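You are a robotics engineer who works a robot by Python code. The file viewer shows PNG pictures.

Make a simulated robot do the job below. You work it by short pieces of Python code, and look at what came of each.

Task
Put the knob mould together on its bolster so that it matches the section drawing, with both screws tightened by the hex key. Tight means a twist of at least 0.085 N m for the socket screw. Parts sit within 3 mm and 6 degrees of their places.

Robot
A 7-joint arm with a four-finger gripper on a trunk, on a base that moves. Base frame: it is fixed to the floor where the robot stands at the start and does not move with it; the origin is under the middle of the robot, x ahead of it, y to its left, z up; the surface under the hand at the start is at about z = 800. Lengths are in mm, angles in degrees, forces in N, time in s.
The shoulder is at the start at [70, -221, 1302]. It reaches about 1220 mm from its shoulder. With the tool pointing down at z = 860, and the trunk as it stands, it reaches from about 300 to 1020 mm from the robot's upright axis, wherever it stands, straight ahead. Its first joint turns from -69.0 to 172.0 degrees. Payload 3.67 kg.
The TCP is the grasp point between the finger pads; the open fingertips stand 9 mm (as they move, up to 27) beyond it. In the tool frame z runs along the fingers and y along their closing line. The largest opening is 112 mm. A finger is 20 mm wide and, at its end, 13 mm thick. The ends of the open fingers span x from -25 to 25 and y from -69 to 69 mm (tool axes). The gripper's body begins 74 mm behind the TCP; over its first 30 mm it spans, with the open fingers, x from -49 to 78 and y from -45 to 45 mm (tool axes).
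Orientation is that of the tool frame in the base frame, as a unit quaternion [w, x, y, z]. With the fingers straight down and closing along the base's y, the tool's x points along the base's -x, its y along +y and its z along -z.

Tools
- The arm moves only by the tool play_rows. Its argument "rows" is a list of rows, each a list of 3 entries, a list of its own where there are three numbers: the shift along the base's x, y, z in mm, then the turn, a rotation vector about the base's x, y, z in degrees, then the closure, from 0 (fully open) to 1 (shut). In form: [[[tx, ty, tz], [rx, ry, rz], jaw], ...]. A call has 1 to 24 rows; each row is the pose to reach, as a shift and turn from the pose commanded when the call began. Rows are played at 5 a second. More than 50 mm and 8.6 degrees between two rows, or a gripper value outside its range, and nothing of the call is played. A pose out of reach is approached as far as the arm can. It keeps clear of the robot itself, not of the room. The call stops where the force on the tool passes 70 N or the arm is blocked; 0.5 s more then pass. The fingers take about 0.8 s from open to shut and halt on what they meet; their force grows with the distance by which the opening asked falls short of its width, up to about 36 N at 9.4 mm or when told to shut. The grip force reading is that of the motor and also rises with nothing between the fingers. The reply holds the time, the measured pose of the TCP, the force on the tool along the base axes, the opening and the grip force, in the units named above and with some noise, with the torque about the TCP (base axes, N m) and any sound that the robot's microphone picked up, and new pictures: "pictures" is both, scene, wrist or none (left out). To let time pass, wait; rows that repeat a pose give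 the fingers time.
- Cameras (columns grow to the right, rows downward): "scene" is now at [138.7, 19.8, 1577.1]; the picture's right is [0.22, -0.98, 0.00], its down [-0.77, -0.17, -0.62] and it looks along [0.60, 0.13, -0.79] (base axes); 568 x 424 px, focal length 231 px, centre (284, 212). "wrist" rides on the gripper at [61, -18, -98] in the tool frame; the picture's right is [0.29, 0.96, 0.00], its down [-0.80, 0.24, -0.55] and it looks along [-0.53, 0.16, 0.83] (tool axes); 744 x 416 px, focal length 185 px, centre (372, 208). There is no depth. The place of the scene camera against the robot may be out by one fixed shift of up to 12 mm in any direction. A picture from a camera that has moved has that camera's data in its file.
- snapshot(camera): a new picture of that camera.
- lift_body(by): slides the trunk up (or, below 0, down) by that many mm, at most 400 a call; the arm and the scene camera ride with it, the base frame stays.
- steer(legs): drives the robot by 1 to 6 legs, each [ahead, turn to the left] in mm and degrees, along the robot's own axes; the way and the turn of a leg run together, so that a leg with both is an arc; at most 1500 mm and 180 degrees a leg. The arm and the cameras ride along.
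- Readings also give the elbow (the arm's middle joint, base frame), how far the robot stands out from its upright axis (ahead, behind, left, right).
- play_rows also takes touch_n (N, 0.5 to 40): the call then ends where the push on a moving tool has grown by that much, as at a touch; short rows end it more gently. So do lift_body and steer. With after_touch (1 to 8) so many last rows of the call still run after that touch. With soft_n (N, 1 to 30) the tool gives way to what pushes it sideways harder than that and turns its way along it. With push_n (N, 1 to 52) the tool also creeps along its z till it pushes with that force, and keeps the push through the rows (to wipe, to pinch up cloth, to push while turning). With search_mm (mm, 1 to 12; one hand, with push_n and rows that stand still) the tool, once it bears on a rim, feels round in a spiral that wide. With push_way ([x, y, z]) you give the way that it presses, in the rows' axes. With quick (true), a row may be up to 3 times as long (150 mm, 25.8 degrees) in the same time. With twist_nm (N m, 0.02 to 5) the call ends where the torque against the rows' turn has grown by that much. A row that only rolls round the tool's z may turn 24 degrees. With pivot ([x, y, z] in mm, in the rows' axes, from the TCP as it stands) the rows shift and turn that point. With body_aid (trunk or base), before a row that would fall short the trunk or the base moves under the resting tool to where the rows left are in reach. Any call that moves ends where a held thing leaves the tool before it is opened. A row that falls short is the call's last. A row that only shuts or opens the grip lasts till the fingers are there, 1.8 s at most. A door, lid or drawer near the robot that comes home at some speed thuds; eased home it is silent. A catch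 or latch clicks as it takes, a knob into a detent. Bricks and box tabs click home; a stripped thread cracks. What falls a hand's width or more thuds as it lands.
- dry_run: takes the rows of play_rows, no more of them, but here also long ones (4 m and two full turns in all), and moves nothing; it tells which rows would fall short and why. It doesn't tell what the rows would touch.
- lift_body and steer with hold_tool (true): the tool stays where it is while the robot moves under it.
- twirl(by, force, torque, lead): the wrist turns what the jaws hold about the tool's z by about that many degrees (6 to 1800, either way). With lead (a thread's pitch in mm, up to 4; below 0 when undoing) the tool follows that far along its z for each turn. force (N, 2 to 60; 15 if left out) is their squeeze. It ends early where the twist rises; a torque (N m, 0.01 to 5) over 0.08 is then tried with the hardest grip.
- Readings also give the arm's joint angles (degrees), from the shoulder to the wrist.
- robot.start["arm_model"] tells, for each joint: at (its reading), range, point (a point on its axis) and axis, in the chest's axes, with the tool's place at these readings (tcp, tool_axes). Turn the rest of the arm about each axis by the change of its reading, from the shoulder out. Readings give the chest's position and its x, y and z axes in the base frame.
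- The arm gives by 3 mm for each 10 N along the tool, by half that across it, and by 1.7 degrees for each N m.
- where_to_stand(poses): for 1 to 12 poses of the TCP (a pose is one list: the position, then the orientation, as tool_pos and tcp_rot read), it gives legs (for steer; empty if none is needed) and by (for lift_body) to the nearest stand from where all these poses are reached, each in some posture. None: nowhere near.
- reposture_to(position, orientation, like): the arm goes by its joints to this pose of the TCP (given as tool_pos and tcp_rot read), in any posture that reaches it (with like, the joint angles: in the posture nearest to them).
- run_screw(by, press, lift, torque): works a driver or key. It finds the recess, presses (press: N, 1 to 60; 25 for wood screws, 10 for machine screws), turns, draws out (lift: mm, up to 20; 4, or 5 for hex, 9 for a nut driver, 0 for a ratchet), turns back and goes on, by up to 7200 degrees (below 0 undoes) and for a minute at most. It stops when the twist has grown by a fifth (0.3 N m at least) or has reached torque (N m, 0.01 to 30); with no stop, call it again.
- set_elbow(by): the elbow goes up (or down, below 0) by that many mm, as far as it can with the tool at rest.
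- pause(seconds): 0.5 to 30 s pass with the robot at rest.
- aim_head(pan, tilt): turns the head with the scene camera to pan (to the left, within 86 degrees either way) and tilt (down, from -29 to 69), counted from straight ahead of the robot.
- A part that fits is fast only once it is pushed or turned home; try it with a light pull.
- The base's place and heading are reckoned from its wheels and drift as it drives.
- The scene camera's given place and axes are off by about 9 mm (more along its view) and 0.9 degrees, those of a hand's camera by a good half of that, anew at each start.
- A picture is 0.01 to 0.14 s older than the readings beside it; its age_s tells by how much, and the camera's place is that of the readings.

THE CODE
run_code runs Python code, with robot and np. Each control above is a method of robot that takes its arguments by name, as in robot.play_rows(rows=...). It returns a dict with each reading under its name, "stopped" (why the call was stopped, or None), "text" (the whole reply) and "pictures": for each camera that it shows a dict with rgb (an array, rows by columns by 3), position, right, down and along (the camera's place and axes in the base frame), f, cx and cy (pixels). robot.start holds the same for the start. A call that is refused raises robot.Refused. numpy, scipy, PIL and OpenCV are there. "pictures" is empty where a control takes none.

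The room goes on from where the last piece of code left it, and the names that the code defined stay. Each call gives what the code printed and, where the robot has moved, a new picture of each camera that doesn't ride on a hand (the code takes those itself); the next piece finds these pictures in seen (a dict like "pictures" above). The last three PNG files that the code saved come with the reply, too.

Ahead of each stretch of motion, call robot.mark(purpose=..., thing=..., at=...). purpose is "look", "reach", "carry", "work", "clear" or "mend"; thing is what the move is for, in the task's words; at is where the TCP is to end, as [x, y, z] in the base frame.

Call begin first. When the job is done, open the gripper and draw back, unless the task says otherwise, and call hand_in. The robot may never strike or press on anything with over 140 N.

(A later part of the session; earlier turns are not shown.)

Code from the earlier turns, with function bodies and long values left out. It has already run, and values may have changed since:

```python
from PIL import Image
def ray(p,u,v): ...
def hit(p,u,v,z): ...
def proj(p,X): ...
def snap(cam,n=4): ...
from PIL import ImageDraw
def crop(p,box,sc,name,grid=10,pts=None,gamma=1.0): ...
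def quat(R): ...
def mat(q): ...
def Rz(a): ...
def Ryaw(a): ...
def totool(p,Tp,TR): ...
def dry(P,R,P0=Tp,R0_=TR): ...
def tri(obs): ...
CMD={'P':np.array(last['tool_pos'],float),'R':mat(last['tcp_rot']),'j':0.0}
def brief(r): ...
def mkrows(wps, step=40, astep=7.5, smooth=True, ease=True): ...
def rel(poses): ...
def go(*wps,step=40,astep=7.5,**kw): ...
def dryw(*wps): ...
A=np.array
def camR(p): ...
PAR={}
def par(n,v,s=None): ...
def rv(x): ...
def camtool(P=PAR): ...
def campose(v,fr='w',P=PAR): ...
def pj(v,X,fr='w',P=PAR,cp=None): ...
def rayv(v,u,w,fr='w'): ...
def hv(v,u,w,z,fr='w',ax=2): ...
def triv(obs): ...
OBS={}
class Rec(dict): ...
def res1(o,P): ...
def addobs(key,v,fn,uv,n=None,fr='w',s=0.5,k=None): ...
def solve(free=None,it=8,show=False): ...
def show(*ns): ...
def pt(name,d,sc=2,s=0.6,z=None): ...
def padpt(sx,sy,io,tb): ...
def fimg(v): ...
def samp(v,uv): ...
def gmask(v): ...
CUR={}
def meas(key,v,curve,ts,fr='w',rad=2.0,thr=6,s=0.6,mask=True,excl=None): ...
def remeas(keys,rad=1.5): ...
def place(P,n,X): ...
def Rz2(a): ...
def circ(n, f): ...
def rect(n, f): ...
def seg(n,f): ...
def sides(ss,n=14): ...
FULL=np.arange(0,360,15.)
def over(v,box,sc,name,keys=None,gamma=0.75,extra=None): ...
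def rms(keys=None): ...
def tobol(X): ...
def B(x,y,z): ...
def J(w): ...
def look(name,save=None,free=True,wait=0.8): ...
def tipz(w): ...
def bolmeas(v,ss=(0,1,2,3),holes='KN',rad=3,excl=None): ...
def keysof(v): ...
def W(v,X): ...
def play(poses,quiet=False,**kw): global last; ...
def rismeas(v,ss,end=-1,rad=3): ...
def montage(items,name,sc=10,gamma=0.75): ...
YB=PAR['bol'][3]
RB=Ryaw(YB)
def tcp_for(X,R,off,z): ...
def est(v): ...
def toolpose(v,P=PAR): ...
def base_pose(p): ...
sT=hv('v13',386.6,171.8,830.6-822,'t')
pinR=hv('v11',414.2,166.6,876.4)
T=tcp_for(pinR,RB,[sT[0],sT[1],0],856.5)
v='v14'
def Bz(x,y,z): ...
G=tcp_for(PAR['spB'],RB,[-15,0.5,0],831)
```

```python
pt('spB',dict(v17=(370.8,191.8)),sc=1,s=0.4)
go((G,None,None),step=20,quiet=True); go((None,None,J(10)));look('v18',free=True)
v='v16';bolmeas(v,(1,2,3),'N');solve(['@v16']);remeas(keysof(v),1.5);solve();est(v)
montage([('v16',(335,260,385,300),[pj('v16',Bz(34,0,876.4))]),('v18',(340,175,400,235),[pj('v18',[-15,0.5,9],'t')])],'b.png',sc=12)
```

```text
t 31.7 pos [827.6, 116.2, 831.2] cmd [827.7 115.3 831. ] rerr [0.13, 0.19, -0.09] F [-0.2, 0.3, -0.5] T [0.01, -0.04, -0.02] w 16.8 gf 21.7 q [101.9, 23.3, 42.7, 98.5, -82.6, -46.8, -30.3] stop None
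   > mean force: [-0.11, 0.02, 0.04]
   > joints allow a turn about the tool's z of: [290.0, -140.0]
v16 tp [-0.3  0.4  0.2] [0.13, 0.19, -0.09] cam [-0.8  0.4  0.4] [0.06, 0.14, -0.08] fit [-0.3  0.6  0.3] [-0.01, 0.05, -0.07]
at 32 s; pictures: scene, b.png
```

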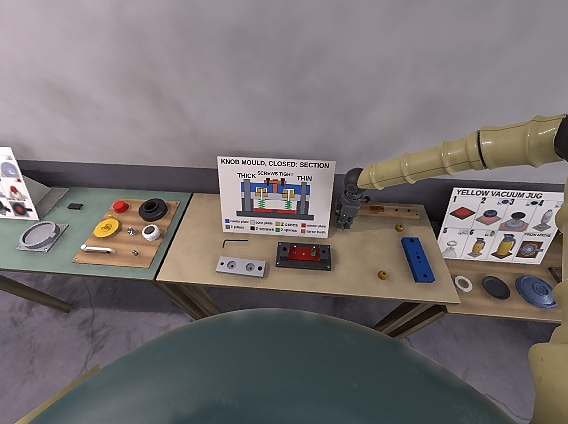

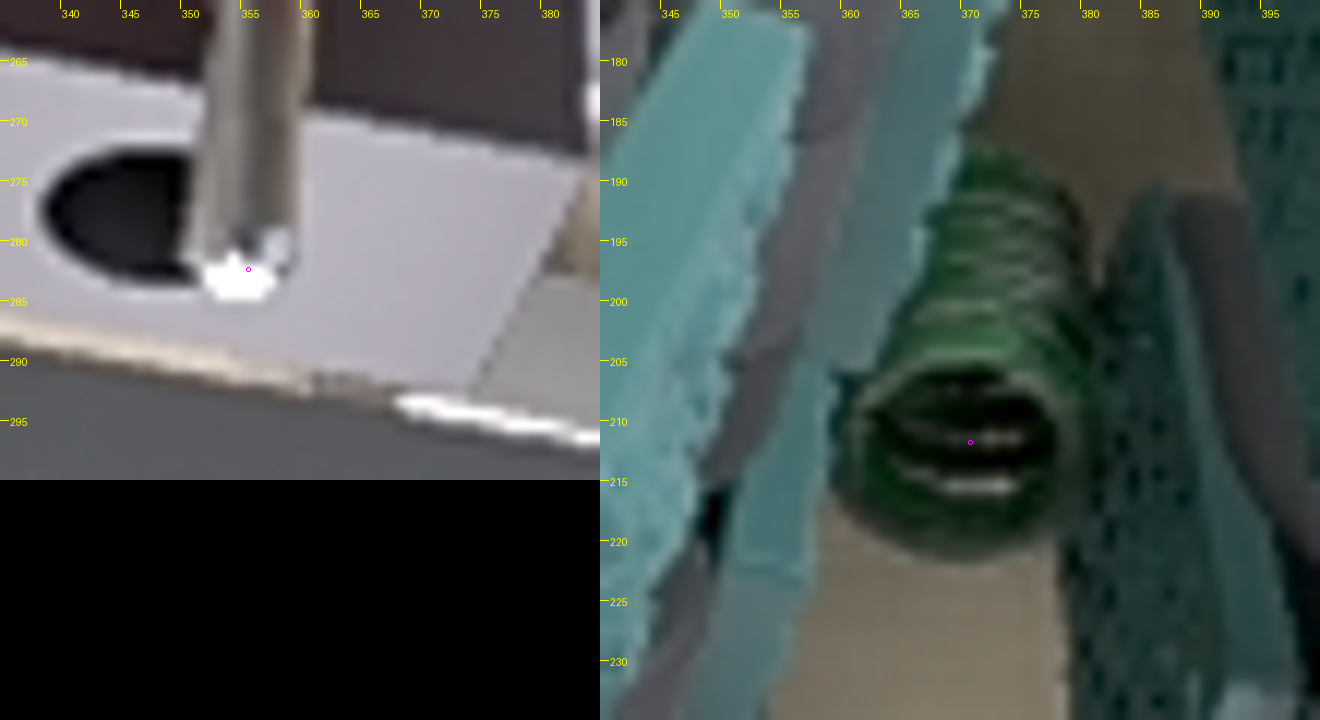

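```python
sT=hv('v18',370.3,212.3,9,'t');print(sT)
T=tcp_for(B(34.4,-0.3,0),RB,[sT[0],sT[1],0],856)
robot.mark(purpose='carry',thing='spring',at=T.tolist())
go((G+[-3,-1,30],None,None),(Bz(-155,-115,895),None,None),(Bz(-110,-50,922),None,None),(Bz(10,-3,923),None,None),(T+[0,0,58],None,None));look('v19')
v='v19';bolmeas(v,(1,2,3),'N');solve(['@v19']);remeas(keysof(v),1.5);solve(['@v19']);est(v)
e=tobol(W(v,sT+[0,0,22]));print(e)
if np.hypot(e[0]-34.4,e[1]+.3)<1.3:
    r=go((T,None,None),step=5,touch_n=5);look('v20','a.png',free=False)
```

```text
[-15.4   0.2   9. ]
t 34.0 pos [614.3, 217.5, 913.7] cmd [615.3 217.7 914. ] rerr [0.13, 0.19, -0.09] F [0.6, 0.0, -0.5] T [0.01, 0.01, 0.0] w 16.8 gf 21.2 q [109.7, 11.5, 48.4, 118.3, -88.4, -48.3, 1.1] stop None
   > joints allow a turn about the tool's z of: [170.0, -170.0]
v19 tp [-1.  -0.2 -0.3] [0.13, 0.19, -0.09] cam [-0.2 -0.4  1.3] [0.13, 0.2, -0.19] fit [-0.4  0.2  0.6] [0.06, 0.14, -0.08]
[34.8  0.  84.3]
t 36.9 pos [614.6, 217.8, 855.6] cmd [615.3 217.7 856. ] rerr [0.03, 0.25, -0.09] F [0.3, -1.5, 0.1] T [-0.03, -0.04, 0.0] w 16.8 gf 21.4 q [105.4, 9.1, 45.2, 115.5, -93.2, -45.5, 3.7] stop None
   > joints allow a turn about the tool's z of: [170.0, -170.0]
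at 37 s; pictures: scene, a.png
```

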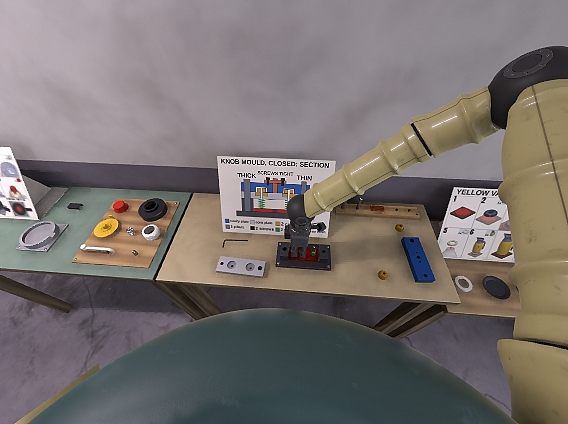

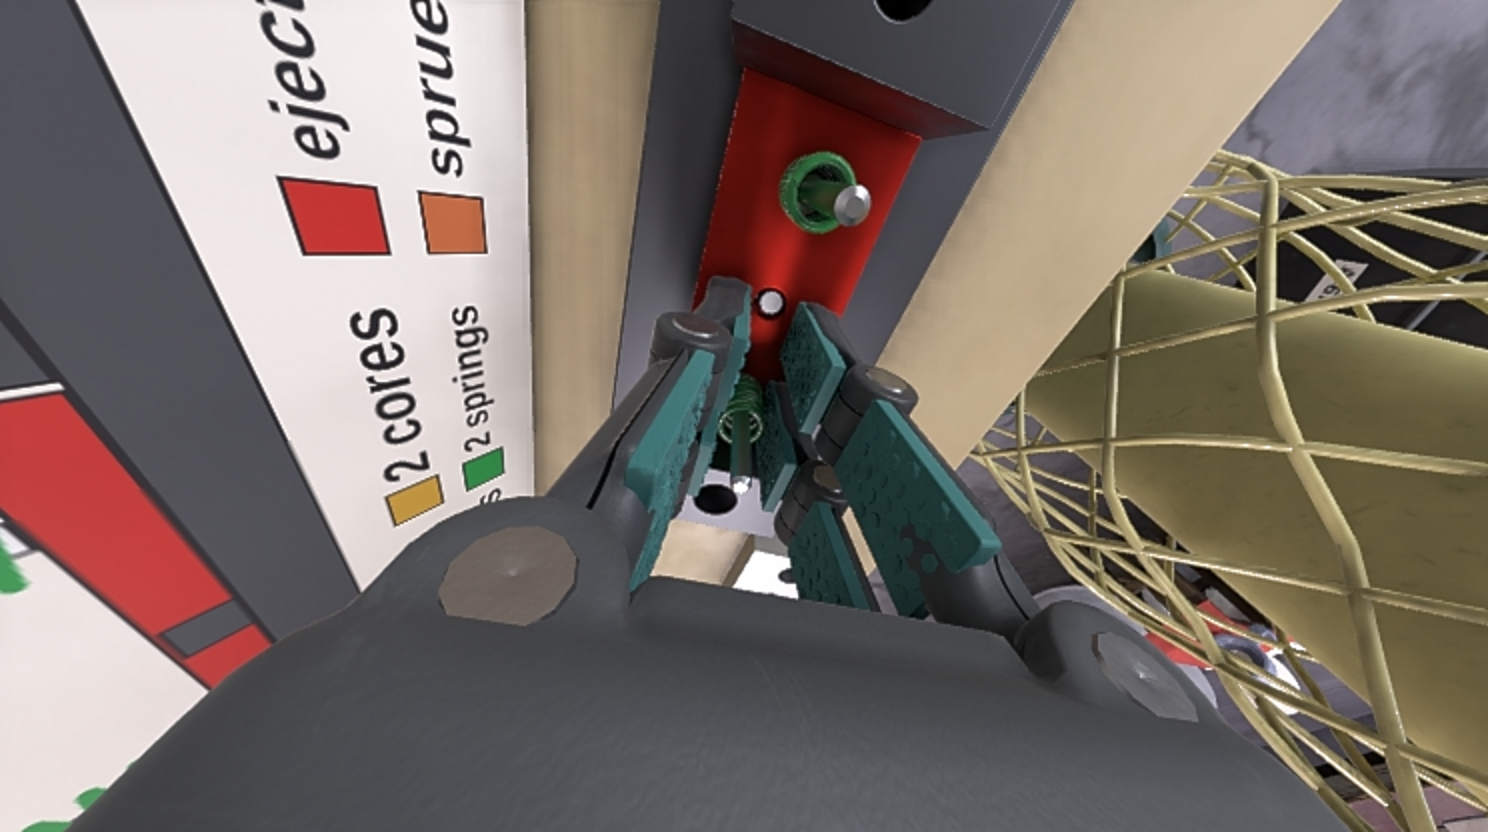

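```python
pt('pkT',dict(v2=(137.5,238),v3=(156,202)),sc=1,s=1.5);pt('pkT',dict(v17=(195.5,188.7)),sc=1,s=0.6);solve(['pkT','@v17']);show('pkT');print(tobol(PAR['pkT']))
robot.mark(purpose='clear',thing='spring',at=(CMD['P']+[0,0,56]).tolist())
go((None,None,J(32)),quiet=True);look('v21')
G=tcp_for(PAR['pkT'],RB,[0,0.4,0],878)
robot.mark(purpose='reach',thing='thick pillar',at=G.tolist())
go((CMD['P']+[0,0,38],None,None),(Bz(12,-4,916),None,None),(Bz(-125,-80,935),None,None),(Bz(-162,-170,940),None,None),(G+[0,0,48],None,None));look('v22','a.png')
montage([('v17',(165,160,245,215)),('v22',(345,130,410,205),[pj('v22',PAR['pkT'])])],'b.png',sc=10)
```

```text
pkT [896.76, 143.94, 887.03] +- [0.63, 0.86, 0.83]
[-159.4 -230.4   87.7]
t 40.2 pos [896.6, 143.7, 925.9] cmd [897.1 144.1 926. ] rerr [0.09, 0.35, -0.25] F [0.8, -0.4, -0.7] T [0.04, 0.01, 0.0] w 31.4 gf 0.0 q [105.4, 23.0, 48.4, 90.5, -72.7, -55.7, -41.0] stop None
   > joints allow a turn about the tool's z of: [280.0, -130.0]
at 40 s; pictures: scene, a.png, b.png
```

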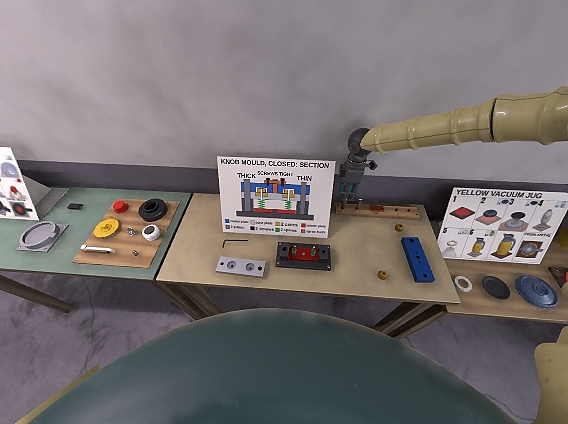

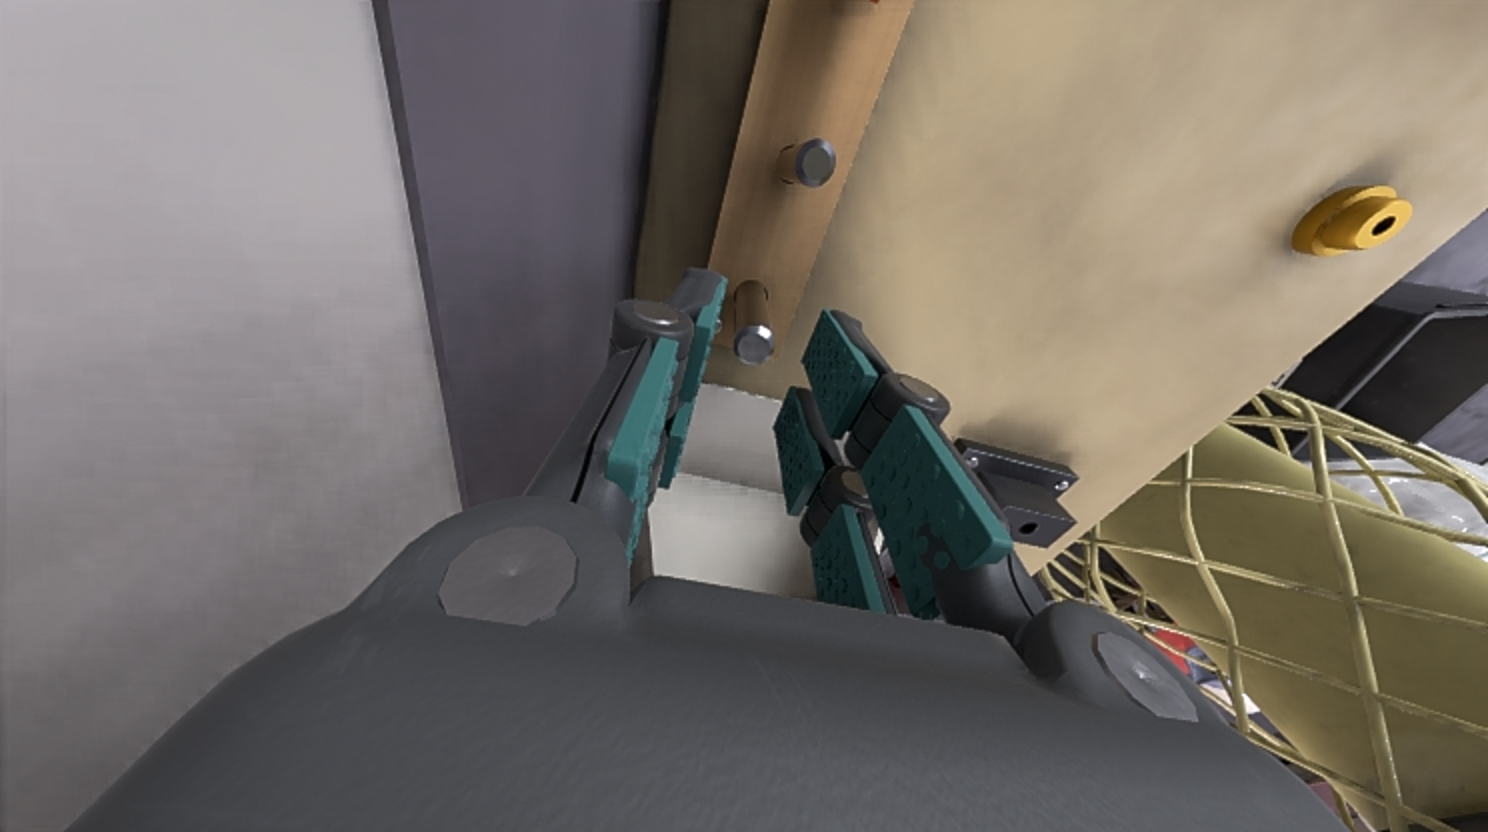

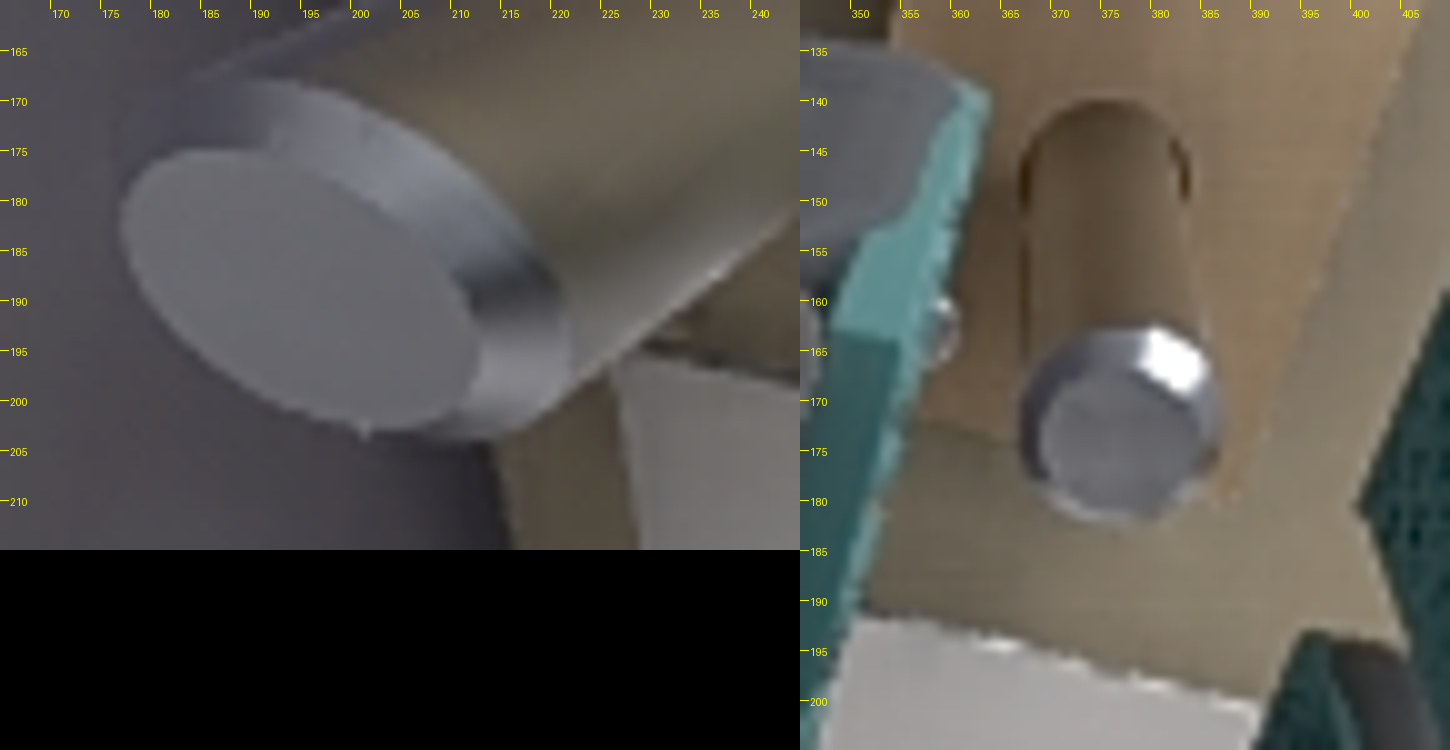

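```python
def crop(p,box,sc,name,grid=10,pts=None,gamma=1.0):
    a=p['rgb']
    if gamma!=1.0: a=(255*(a/255.)**gamma).astype(np.uint8)
    im=Image.fromarray(a).crop(box).resize(((box[2]-box[0])*sc,(box[3]-box[1])*sc),Image.BICUBIC)
    d=ImageDraw.Draw(im)
    if grid:
        for x in range((box[0]//grid+1)*grid,box[2],grid):
            d.line([((x-box[0])*sc,0),((x-box[0])*sc,8)],fill=(255,255,0)); d.text(((x-box[0])*sc+2,8),str(x),fill=(255,255,0))
        for y in range((box[1]//grid+1)*grid,box[3],grid):
            d.line([(0,(y-box[1])*sc),(8,(y-box[1])*sc)],fill=(255,255,0)); d.text((10,(y-box[1])*sc-4),str(y),fill=(255,255,0))
    if pts is not None:
        for u,v in pts:
            x,y=(u-box[0])*sc,(v-box[1])*sc
            d.ellipse([x-2.5,y-2.5,x+1.5,y+1.5],fill=(255,0,255))
    im.save(name)
pt('pkT',dict(v22=(377.1,174.0),v17=(196.3,188.5)),sc=1,s=0.4)
pt('pnT',dict(v2=(88.5,229),v3=(80,166.5),v4=(199,205.5)),sc=1,s=1.5);pt('pnT',dict(v22=(408.5,81.6)),sc=1,s=0.4)
pt('pCo2',dict(v22=(1384,226),v6=(1359,40.5)),s=0.7);pt('pHR',dict(v22=(1027.5,527.5)),s=0.6);pt('pB1',dict(v22=(1063,485),v17=(1042,541),v6=(1161,564)),s=0.7)
par('rkK',[896.8,144,826,YB],[5,5,5,.01]);par('rkN',[920,88.5,826,YB],[5,5,5,.01]);par('rkr',[8,6.3],1)
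for v,ts in dict(v17=np.arange(10,160,8.),v22=np.arange(100,260,10.),v12=np.arange(10,150,8.),v13=np.arange(10,150,8.)).items():
    meas(('rkK',v),v,circ('rkK',lambda P:(0,0,0,P['rkr'][0])),ts+(25 if v!='v22' else 0),rad=5,thr=5)
solve();show('pkT','pnT','rkK','rkr','cam');est('v22');est('v17')
montage([('v22',(360,60,430,190),[pj('v22',PAR['pkT']),pj('v22',PAR['pnT'])]+list(pj('v22',CUR[('rkK','v22')][1](PAR,FULL)))),('v17',(240,110,310,180),list(pj('v17',CUR[('rkK','v22')][1](PAR,FULL))))],'b.png',sc=9)
print('dia',np.linalg.norm(hv('v22',367,172,884)-hv('v22',387.3,172,884)),np.linalg.norm(hv('v22',397.8,81.5,884)-hv('v22',418,81.5,884)))
```

```text
pkT [896.37, 143.16, 888.22] +- [0.44, 0.54, 0.98]
pnT [919.53, 87.9, 887.18] +- [0.51, 0.5, 1.24]
rkK [896.46, 142.61, 824.94, 113.1] +- [0.43, 0.48, 1.06, 0.01]
rkr [8.91, 6.3] +- [0.17, 1.0]
cam [-8.65, -1.13, 5.34, -0.06, 0.17, -0.15] +- [0.34, 0.22, 0.85, 0.07, 0.09, 0.08]
v22 tp [-0.5 -0.4 -0.1] [0.09, 0.35, -0.25] cam [-0.1  0.8 -1.3] [-0.05, 0.35, -0.22] fit [-0.4 -0.2 -0.3] [0.08, 0.24, -0.18]
v17 tp [-0.   0.6 -1.2] [0.09, 0.35, -0.09] cam [ 0.5  1.1 -0.3] [0.11, 0.27, -0.1] fit [ 0.1  0.6 -0.2] [0.05, 0.1, -0.03]
dia 15.658989653013409 12.098843852281927
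at 40 s; pictures: b.png
```

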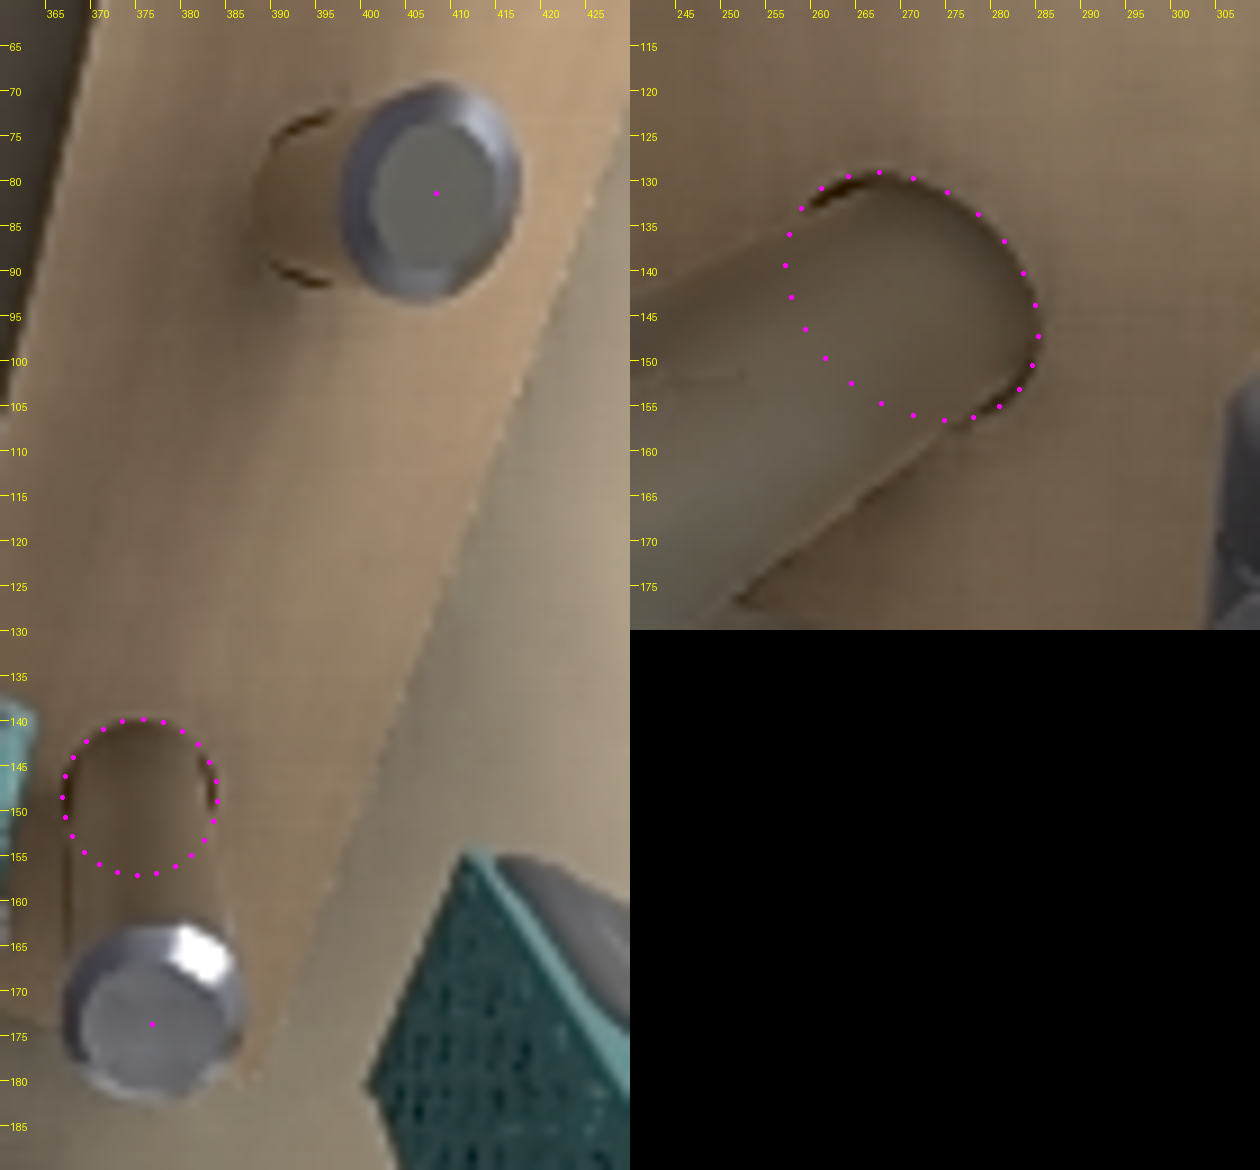

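```python
G=tcp_for([896.6,143.1],RB,[0,0.3,0],878)
go((G,None,None),step=25,quiet=True); r=go((None,None,J(5.5)));look('v23','a.png',free=False)
```

```text
t 41.6 pos [897.1, 144.4, 876.8] cmd [896.9 143.2 878. ] rerr [0.13, 0.19, -0.09] F [0.1, -1.0, 0.2] T [-0.03, 0.02, 0.0] w 12.4 gf 22.2 q [101.9, 21.9, 47.2, 88.7, -74.8, -52.9, -40.4] stop None
   > mean force: [-0.14, -0.28, 0.52]
   > joints allow a turn about the tool's z of: [280.0, -130.0]
at 42 s; pictures: scene, a.png
```

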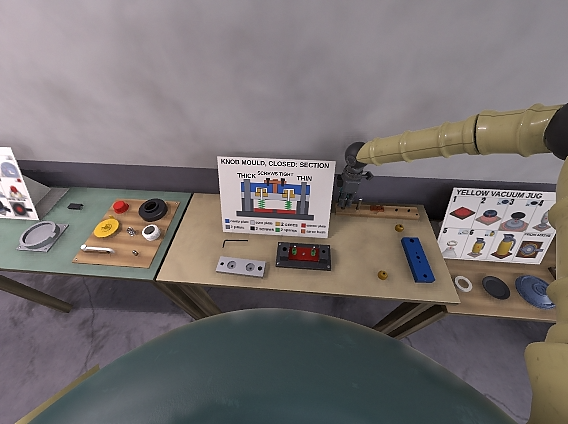

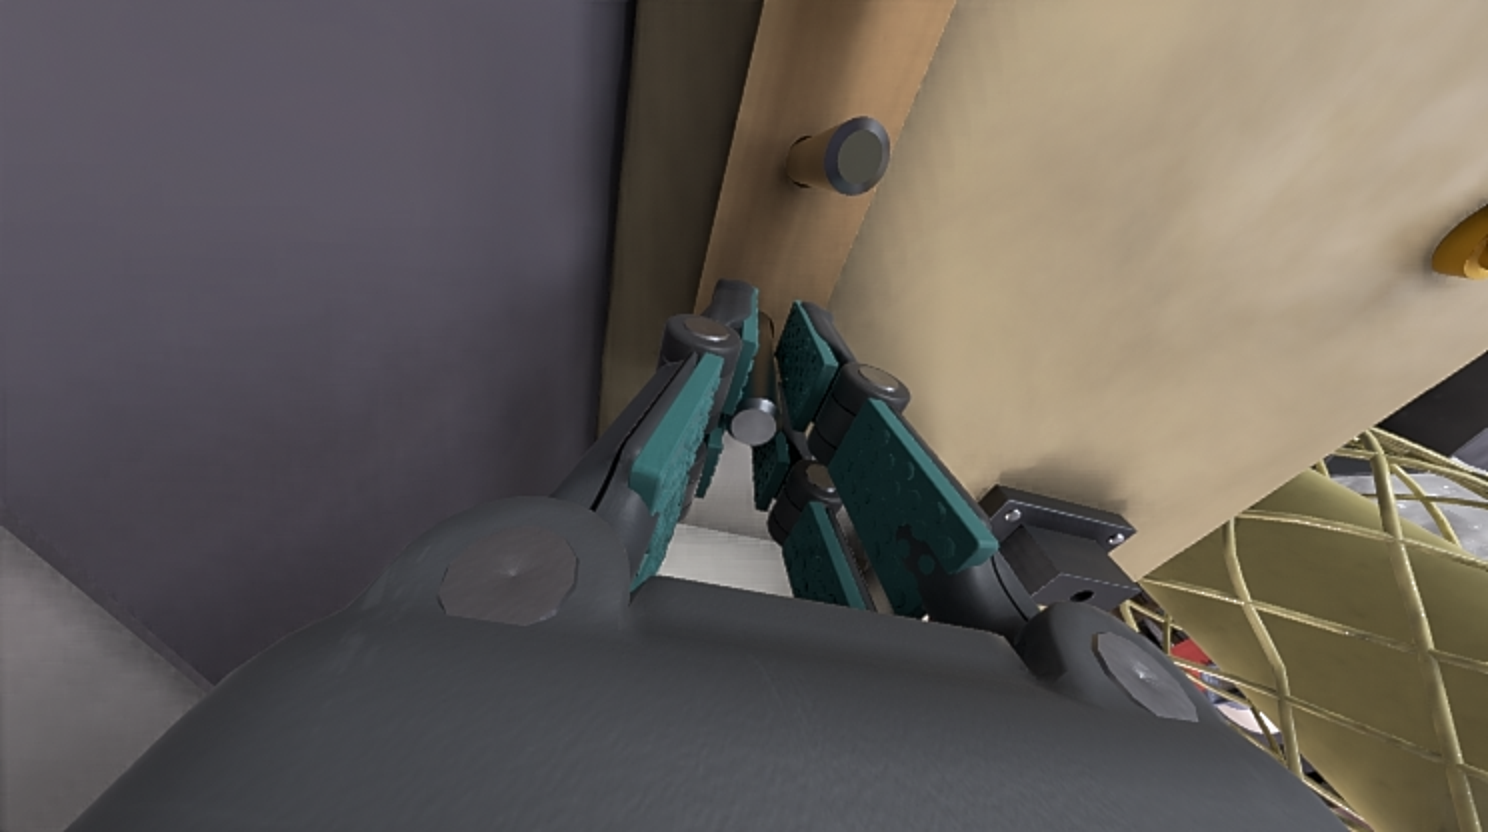

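```python
pt('pnT',dict(v23=(430.3,78.3)),sc=1,s=0.5)
kT=hv('v23',377,213.5,-10,'t');print(kT)
T=tcp_for(B(70,0,0),RB,[0,0.3,0],890)
robot.mark(purpose='carry',thing='thick pillar',at=T.tolist())
ps=mkrows([(G+[0,0,32],None,None)],step=16,ease=False)
c0=dict(CMD);CMD['P']=G+[0,0,32]
ps+=mkrows([(Bz(-159,-218,925),None,None),(Bz(-156,-140,948),None,None),(Bz(-110,-45,965),None,None),(Bz(45,-5,968),None,None),(Bz(68,0,955),None,None),(T+[0,0,45],None,None)]);CMD.update(c0)
play(ps);look('v24','a.png')
v='v24';bolmeas(v,(0,1,3),'');solve(['@v24']);remeas(keysof(v),1.5);solve(['@v24']);est(v)
holeK=lambda P,t:circ('bol',lambda P:(P['bolD'][4],0,P['bolD'][3],P['bolD'][5]))(P,t)
montage([(v,(350,140,410,230),list(pj(v,holeK(PAR,FULL)))+[pj(v,kT,'t')]),(v,(350,140,410,230))],'b.png',sc=11,gamma=0.55)
```

```text
[ -2.4   0.3 -10. ]
t 44.9 pos [594.8, 265.9, 933.4] cmd [595.1 264.5 935. ] rerr [0.13, 0.19, -0.25] F [0.2, -0.5, -1.1] T [-0.03, 0.01, 0.02] w 12.4 gf 21.1 q [110.7, 6.6, 51.2, 116.0, -84.2, -49.1, 2.2] stop None
   > joints allow a turn about the tool's z of: [190.0, -170.0]
v24 tp [-0.3  1.4 -1.6] [0.13, 0.19, -0.25] cam [-0.8  0.6 -0.4] [0.08, 0.33, -0.21] fit [-0.5  0.3 -0.3] [0.01, 0.16, -0.15]
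at 45 s; pictures: scene, a.png, b.png
```

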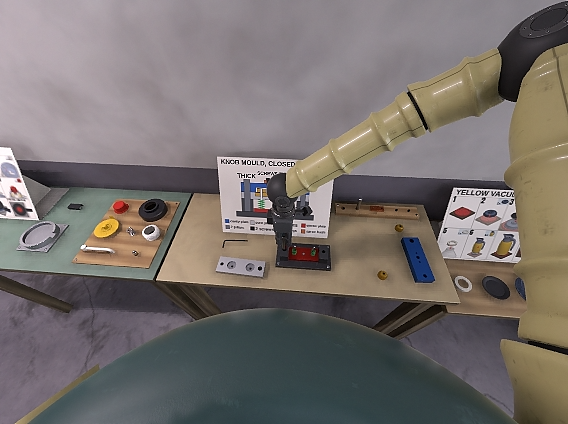

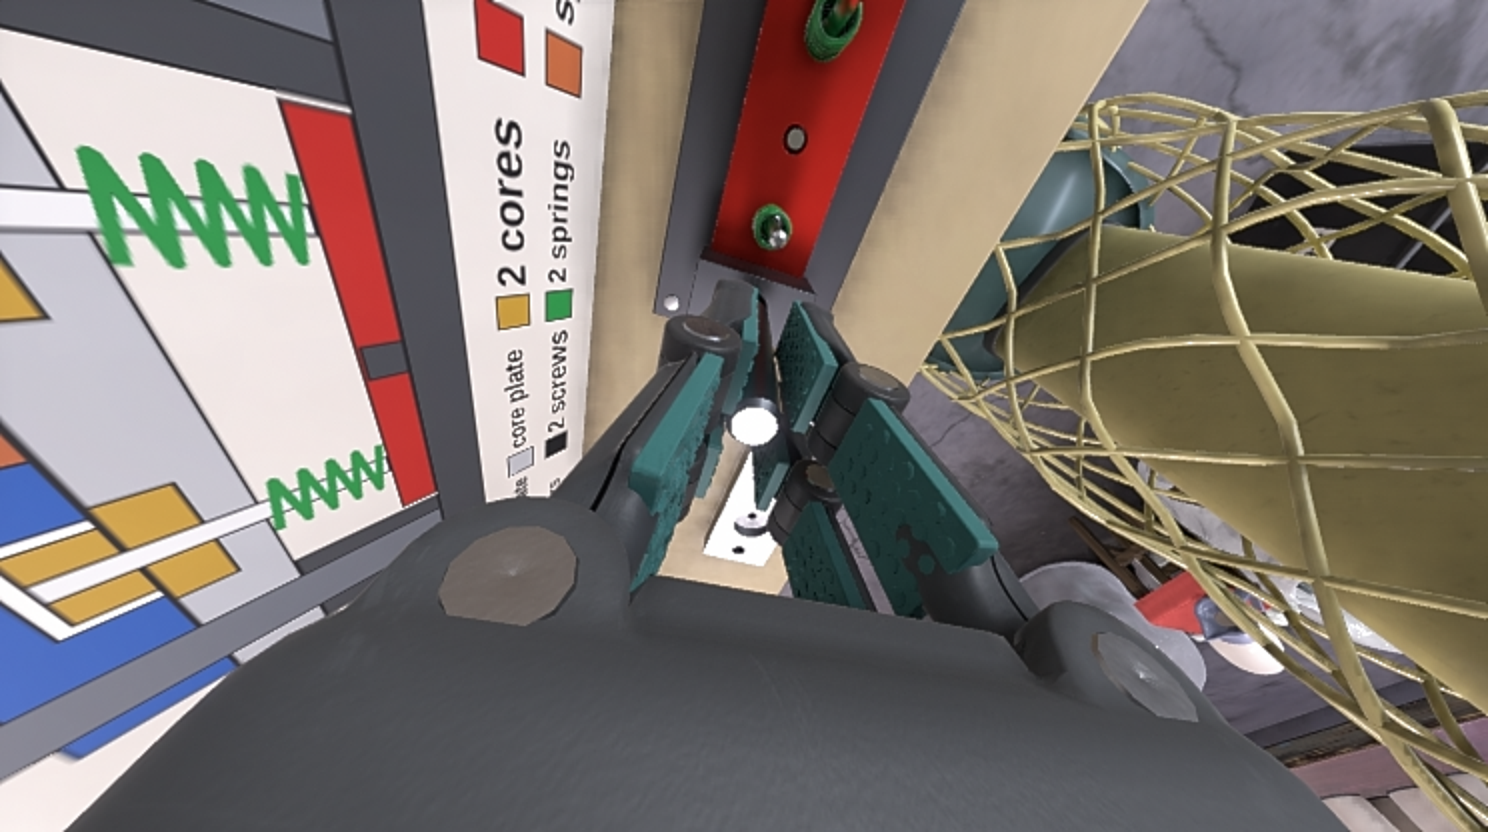

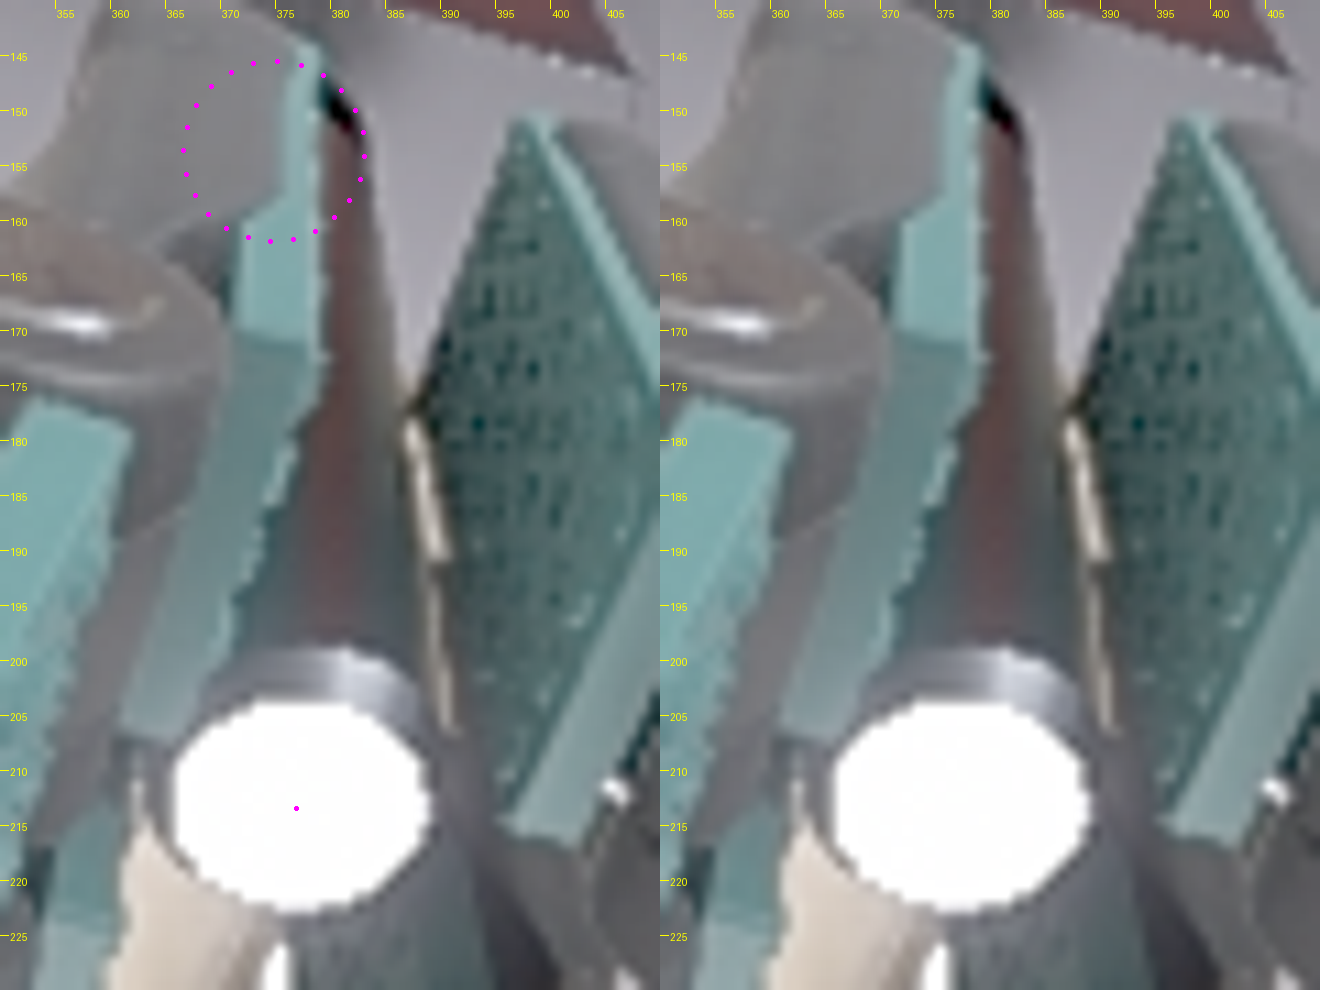

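```python
pt('pB1',dict(v23=(1117,539)),s=0.7);pt('pB4',dict(v23=(1013,516),v22=(972,462)),s=0.7);pt('pHR',dict(v23=(1081,596)),s=0.7)
solve();show('pnT','pkT');est('v23')
for n,uv in dict(nearR_in=(386.7,177),nearR_out=(397,151),nearL_out=(379,144.5)).items(): print(n,hv('v24',*uv,25,'t'))
print('nearR base',hv('v24',395.3,215,-20,'t'))
def cyl(c,r,ax=(0,0,1)):
    a=np.radians(FULL);return A(c,float)+np.stack([r*np.cos(a),r*np.sin(a),0*a],1)
pts=list(pj('v24',cyl([0,0.3,-7],8),'t'))+list(pj('v24',cyl([0,0.3,75],8),'t'))+list(pj('v24',cyl([0,0.3,25],8),'t'))
montage([('v23',(350,140,410,260),pts),('v24',(350,140,410,260),pts),('v23',(410,55,450,105),[pj('v23',PAR['pnT'])])],'b.png',sc=9,gamma=0.55)
```

```text
pnT [919.58, 87.85, 887.1] +- [0.43, 0.44, 1.22]
pkT [896.4, 143.17, 888.18] +- [0.41, 0.51, 0.97]
v23 tp [ 0.2  1.2 -1.2] [0.13, 0.19, -0.09] cam [-1.3  0.3 -0.2] [-0.02, 0.12, -0.09] fit [-0.5  0.8 -0.7] [0.06, 0.09, -0.12]
nearR_in [ 5.4  5.7 25. ]
nearR_out [24.  6. 25.]
nearL_out [24.6 -6.2 25. ]
nearR base [  5.9   6.6 -20. ]
at 45 s; pictures: b.png
```

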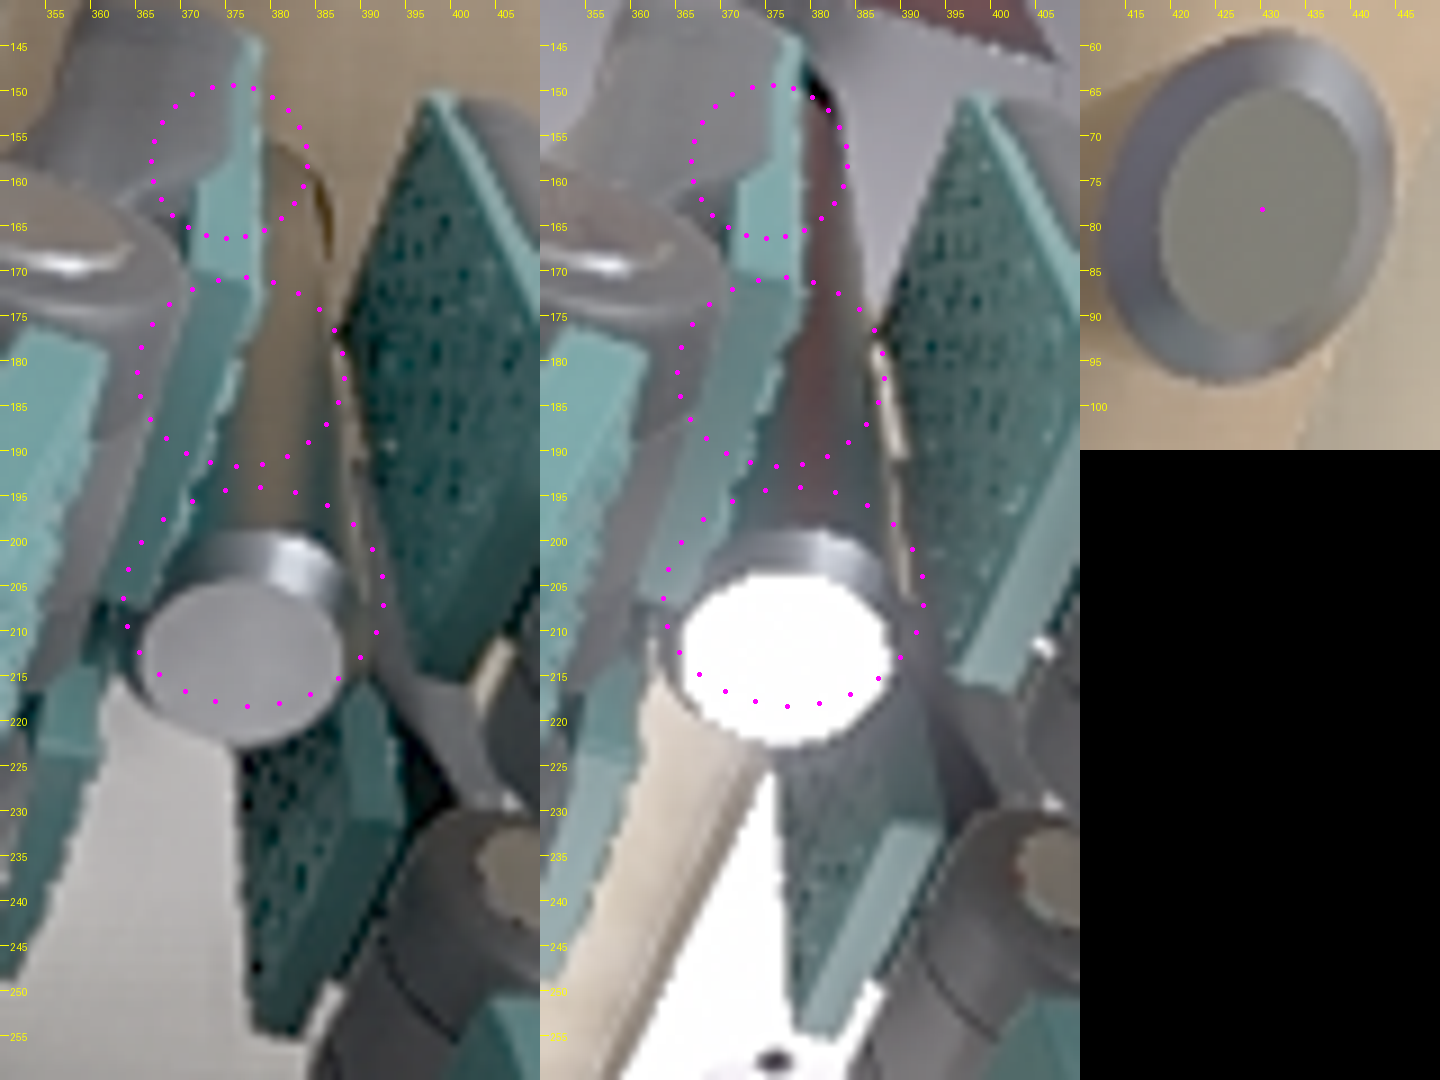

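```python
par('pk',[*PAR['pkT'],0],[5,5,5,.01]);par('pkr',[6.2,8,3],[1,1,1]);par('pkH',[-2,0.3,-10.5,0],[5,5,5,.01])
for v in('v17','v22'):
    OBS.pop(('pkT',v));meas(('pkc',v),v,circ('pk',lambda P:(0,0,0,P['pkr'][0])),np.arange(0,360,10.),rad=1.5,thr=5,mask=False)
    meas(('pkc2',v),v,circ('pk',lambda P:(0,0,-P['pkr'][2],P['pkr'][1])),np.arange(200,380,10.)-(60 if v=='v17' else 0),rad=1.5,thr=5,mask=False)
meas(('pkc','v23'),'v23',circ('pkH',lambda P:(0,0,0,P['pkr'][0])),np.arange(0,360,10.),'t',rad=2,thr=5,mask=False)
meas(('pkc2','v23'),'v23',circ('pkH',lambda P:(0,0,P['pkr'][2],P['pkr'][1])),np.arange(-60,70,10.),'t',rad=2,thr=5,mask=False)
ks=[k for k in CUR if k[0] in('pkc','pkc2')]
solve();remeas(ks,1.2);solve();show('pk','pkr','pkH','cam');rms(ks)
for n,uv in dict(farR_in=(388.7,232),farR_out=(378,254)).items(): print(n,hv('v24',*uv,-20,'t'))
over('v17',(165,160,245,215),10,'a.png',ks);over('v23',(350,180,410,240),12,'b.png',ks)
```

```text
pk [896.36, 143.19, 888.85, 0.0] +- [0.37, 0.45, 0.92, 0.01]
pkr [5.97, 7.94, 2.07] +- [0.05, 0.1, 0.15]
pkH [-1.03, -0.35, -12.48, 0.0] +- [0.66, 0.29, 1.24, 0.01]
cam [-8.66, -1.1, 5.37, -0.06, 0.18, -0.13] +- [0.34, 0.22, 0.83, 0.07, 0.09, 0.07]
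{('pkc', 'v17'): (33, -0.0, 0.16), ('pkc2', 'v17'): (18, 0.03, 0.42), ('pkc', 'v22'): (32, -0.02, 0.55), ('pkc2', 'v22'): (18, -0.08, 0.28), ('pkc', 'v23'): (35, 0.01, 0.37), ('pkc2', 'v23'): (10, 0.02, 0.44)}
farR_in [ -5.1   7.2 -20. ]
farR_out [-22.1   6.9 -20. ]
at 45 s; pictures: a.png, b.png
```

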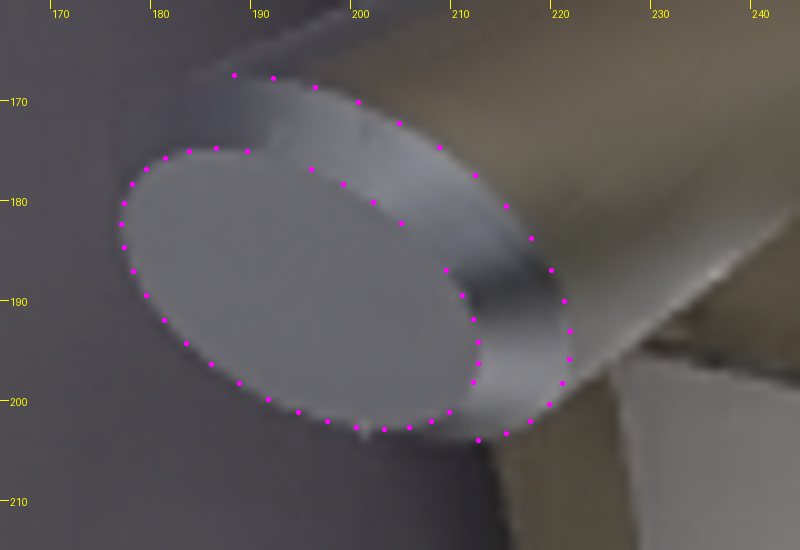

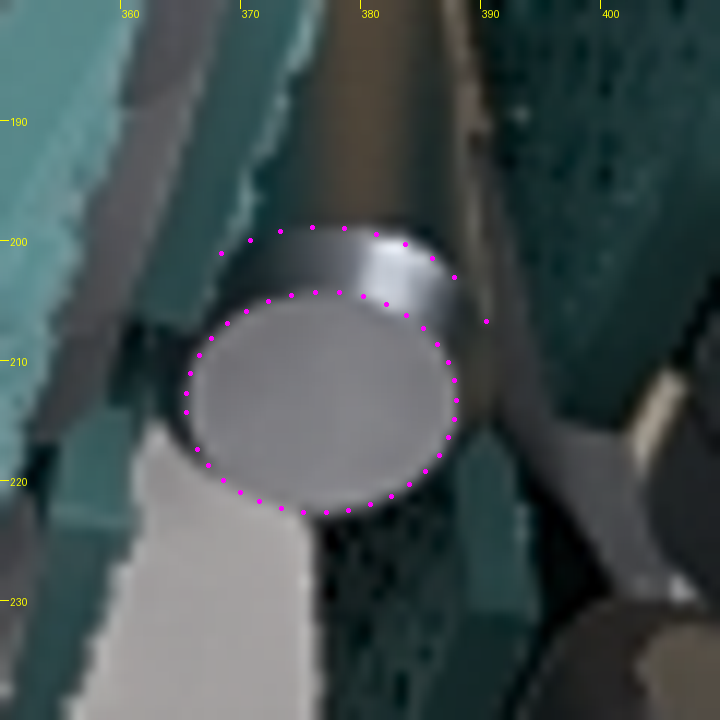

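```python
T=Bz(69.5,-0.1,887)
r=go((T+[0,0,43],None,None),(T,None,None),step=5,touch_n=10);look('v25','a.png',free=False)
```

```text
t 47.4 pos [595.0, 264.2, 887.8] cmd [595.1 264.  887. ] rerr [-0.13, 0.22, -0.09] F [2.5, -2.6, 2.4] T [-0.03, -0.01, 0.0] w 11.9 gf 21.1 q [107.4, 4.9, 48.5, 114.1, -88.0, -47.0, 4.1] stop None
   > joints allow a turn about the tool's z of: [170.0, -170.0]
at 47 s; pictures: scene, a.png
```

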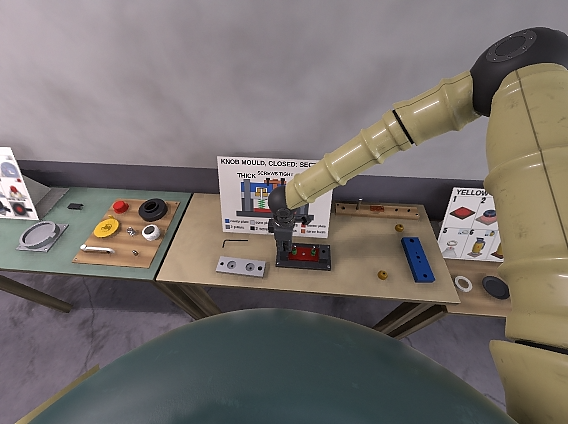

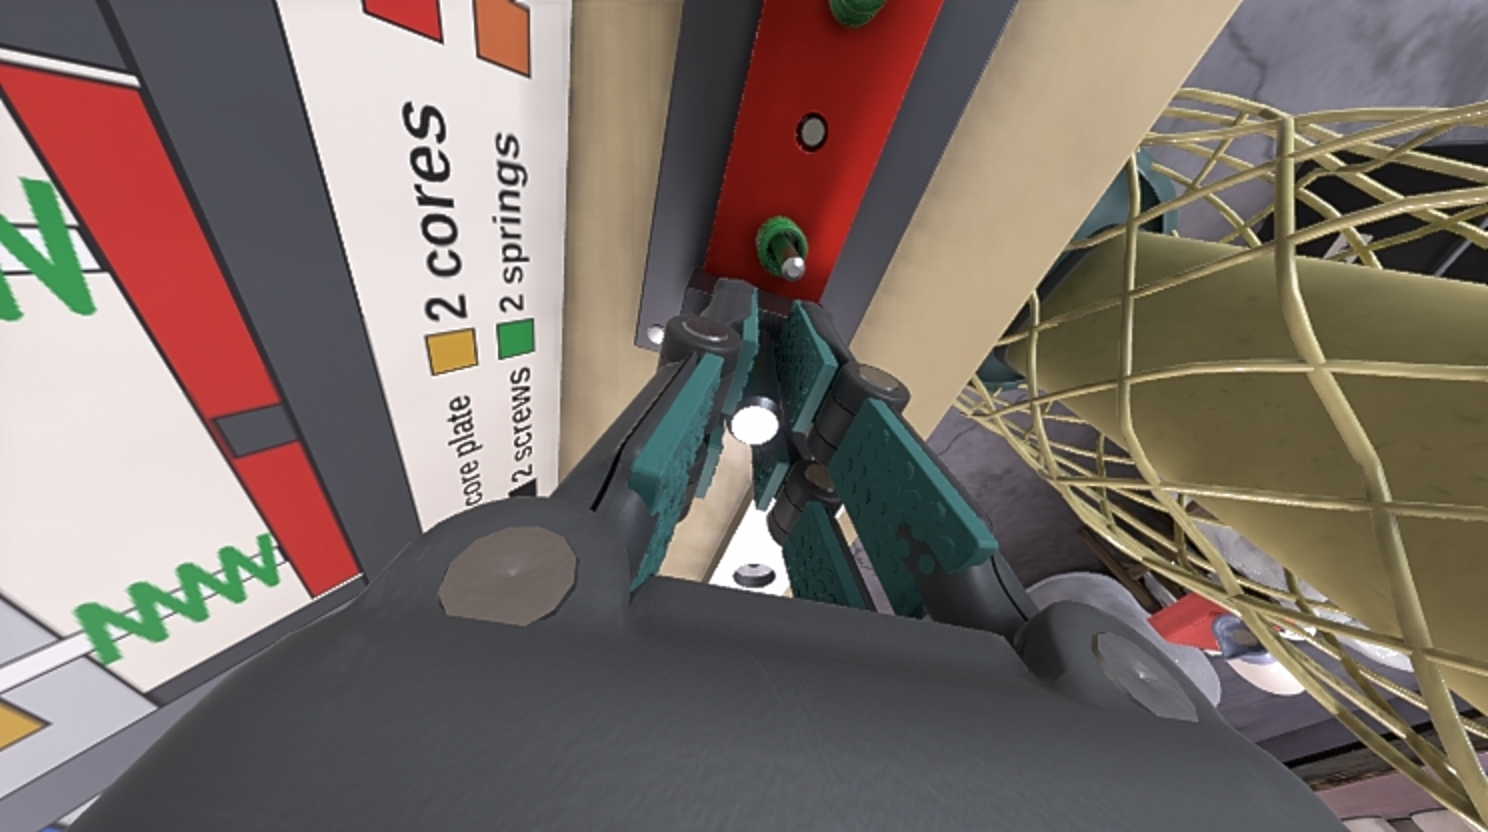

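```python
r=go((CMD['P']+[0.3,-0.3,-8],None,None),step=2.7,touch_n=10);look('v26',free=False)
```

```text
t 48.6 pos [594.7, 264.0, 887.7] cmd [595.1 264.1 887.7] rerr [0.19, -0.13, -0.09] F [0.1, 0.3, 0.4] T [0.05, 0.01, 0.0] w 11.9 gf 21.1 q [107.7, 4.8, 48.3, 114.3, -88.4, -46.6, 4.5] stop stopped in row 4: the force on the tool changed by as much as was asked; the commanded pose now lies on the row's line, as far along as the tool got
   > joints allow a turn about the tool's z of: [170.0, -170.0]
   > stopped in row 4: the force on the tool changed by as much as was asked; the commanded pose now lies on the row's line, as far along as the tool got
at 49 s; pictures: scene
```

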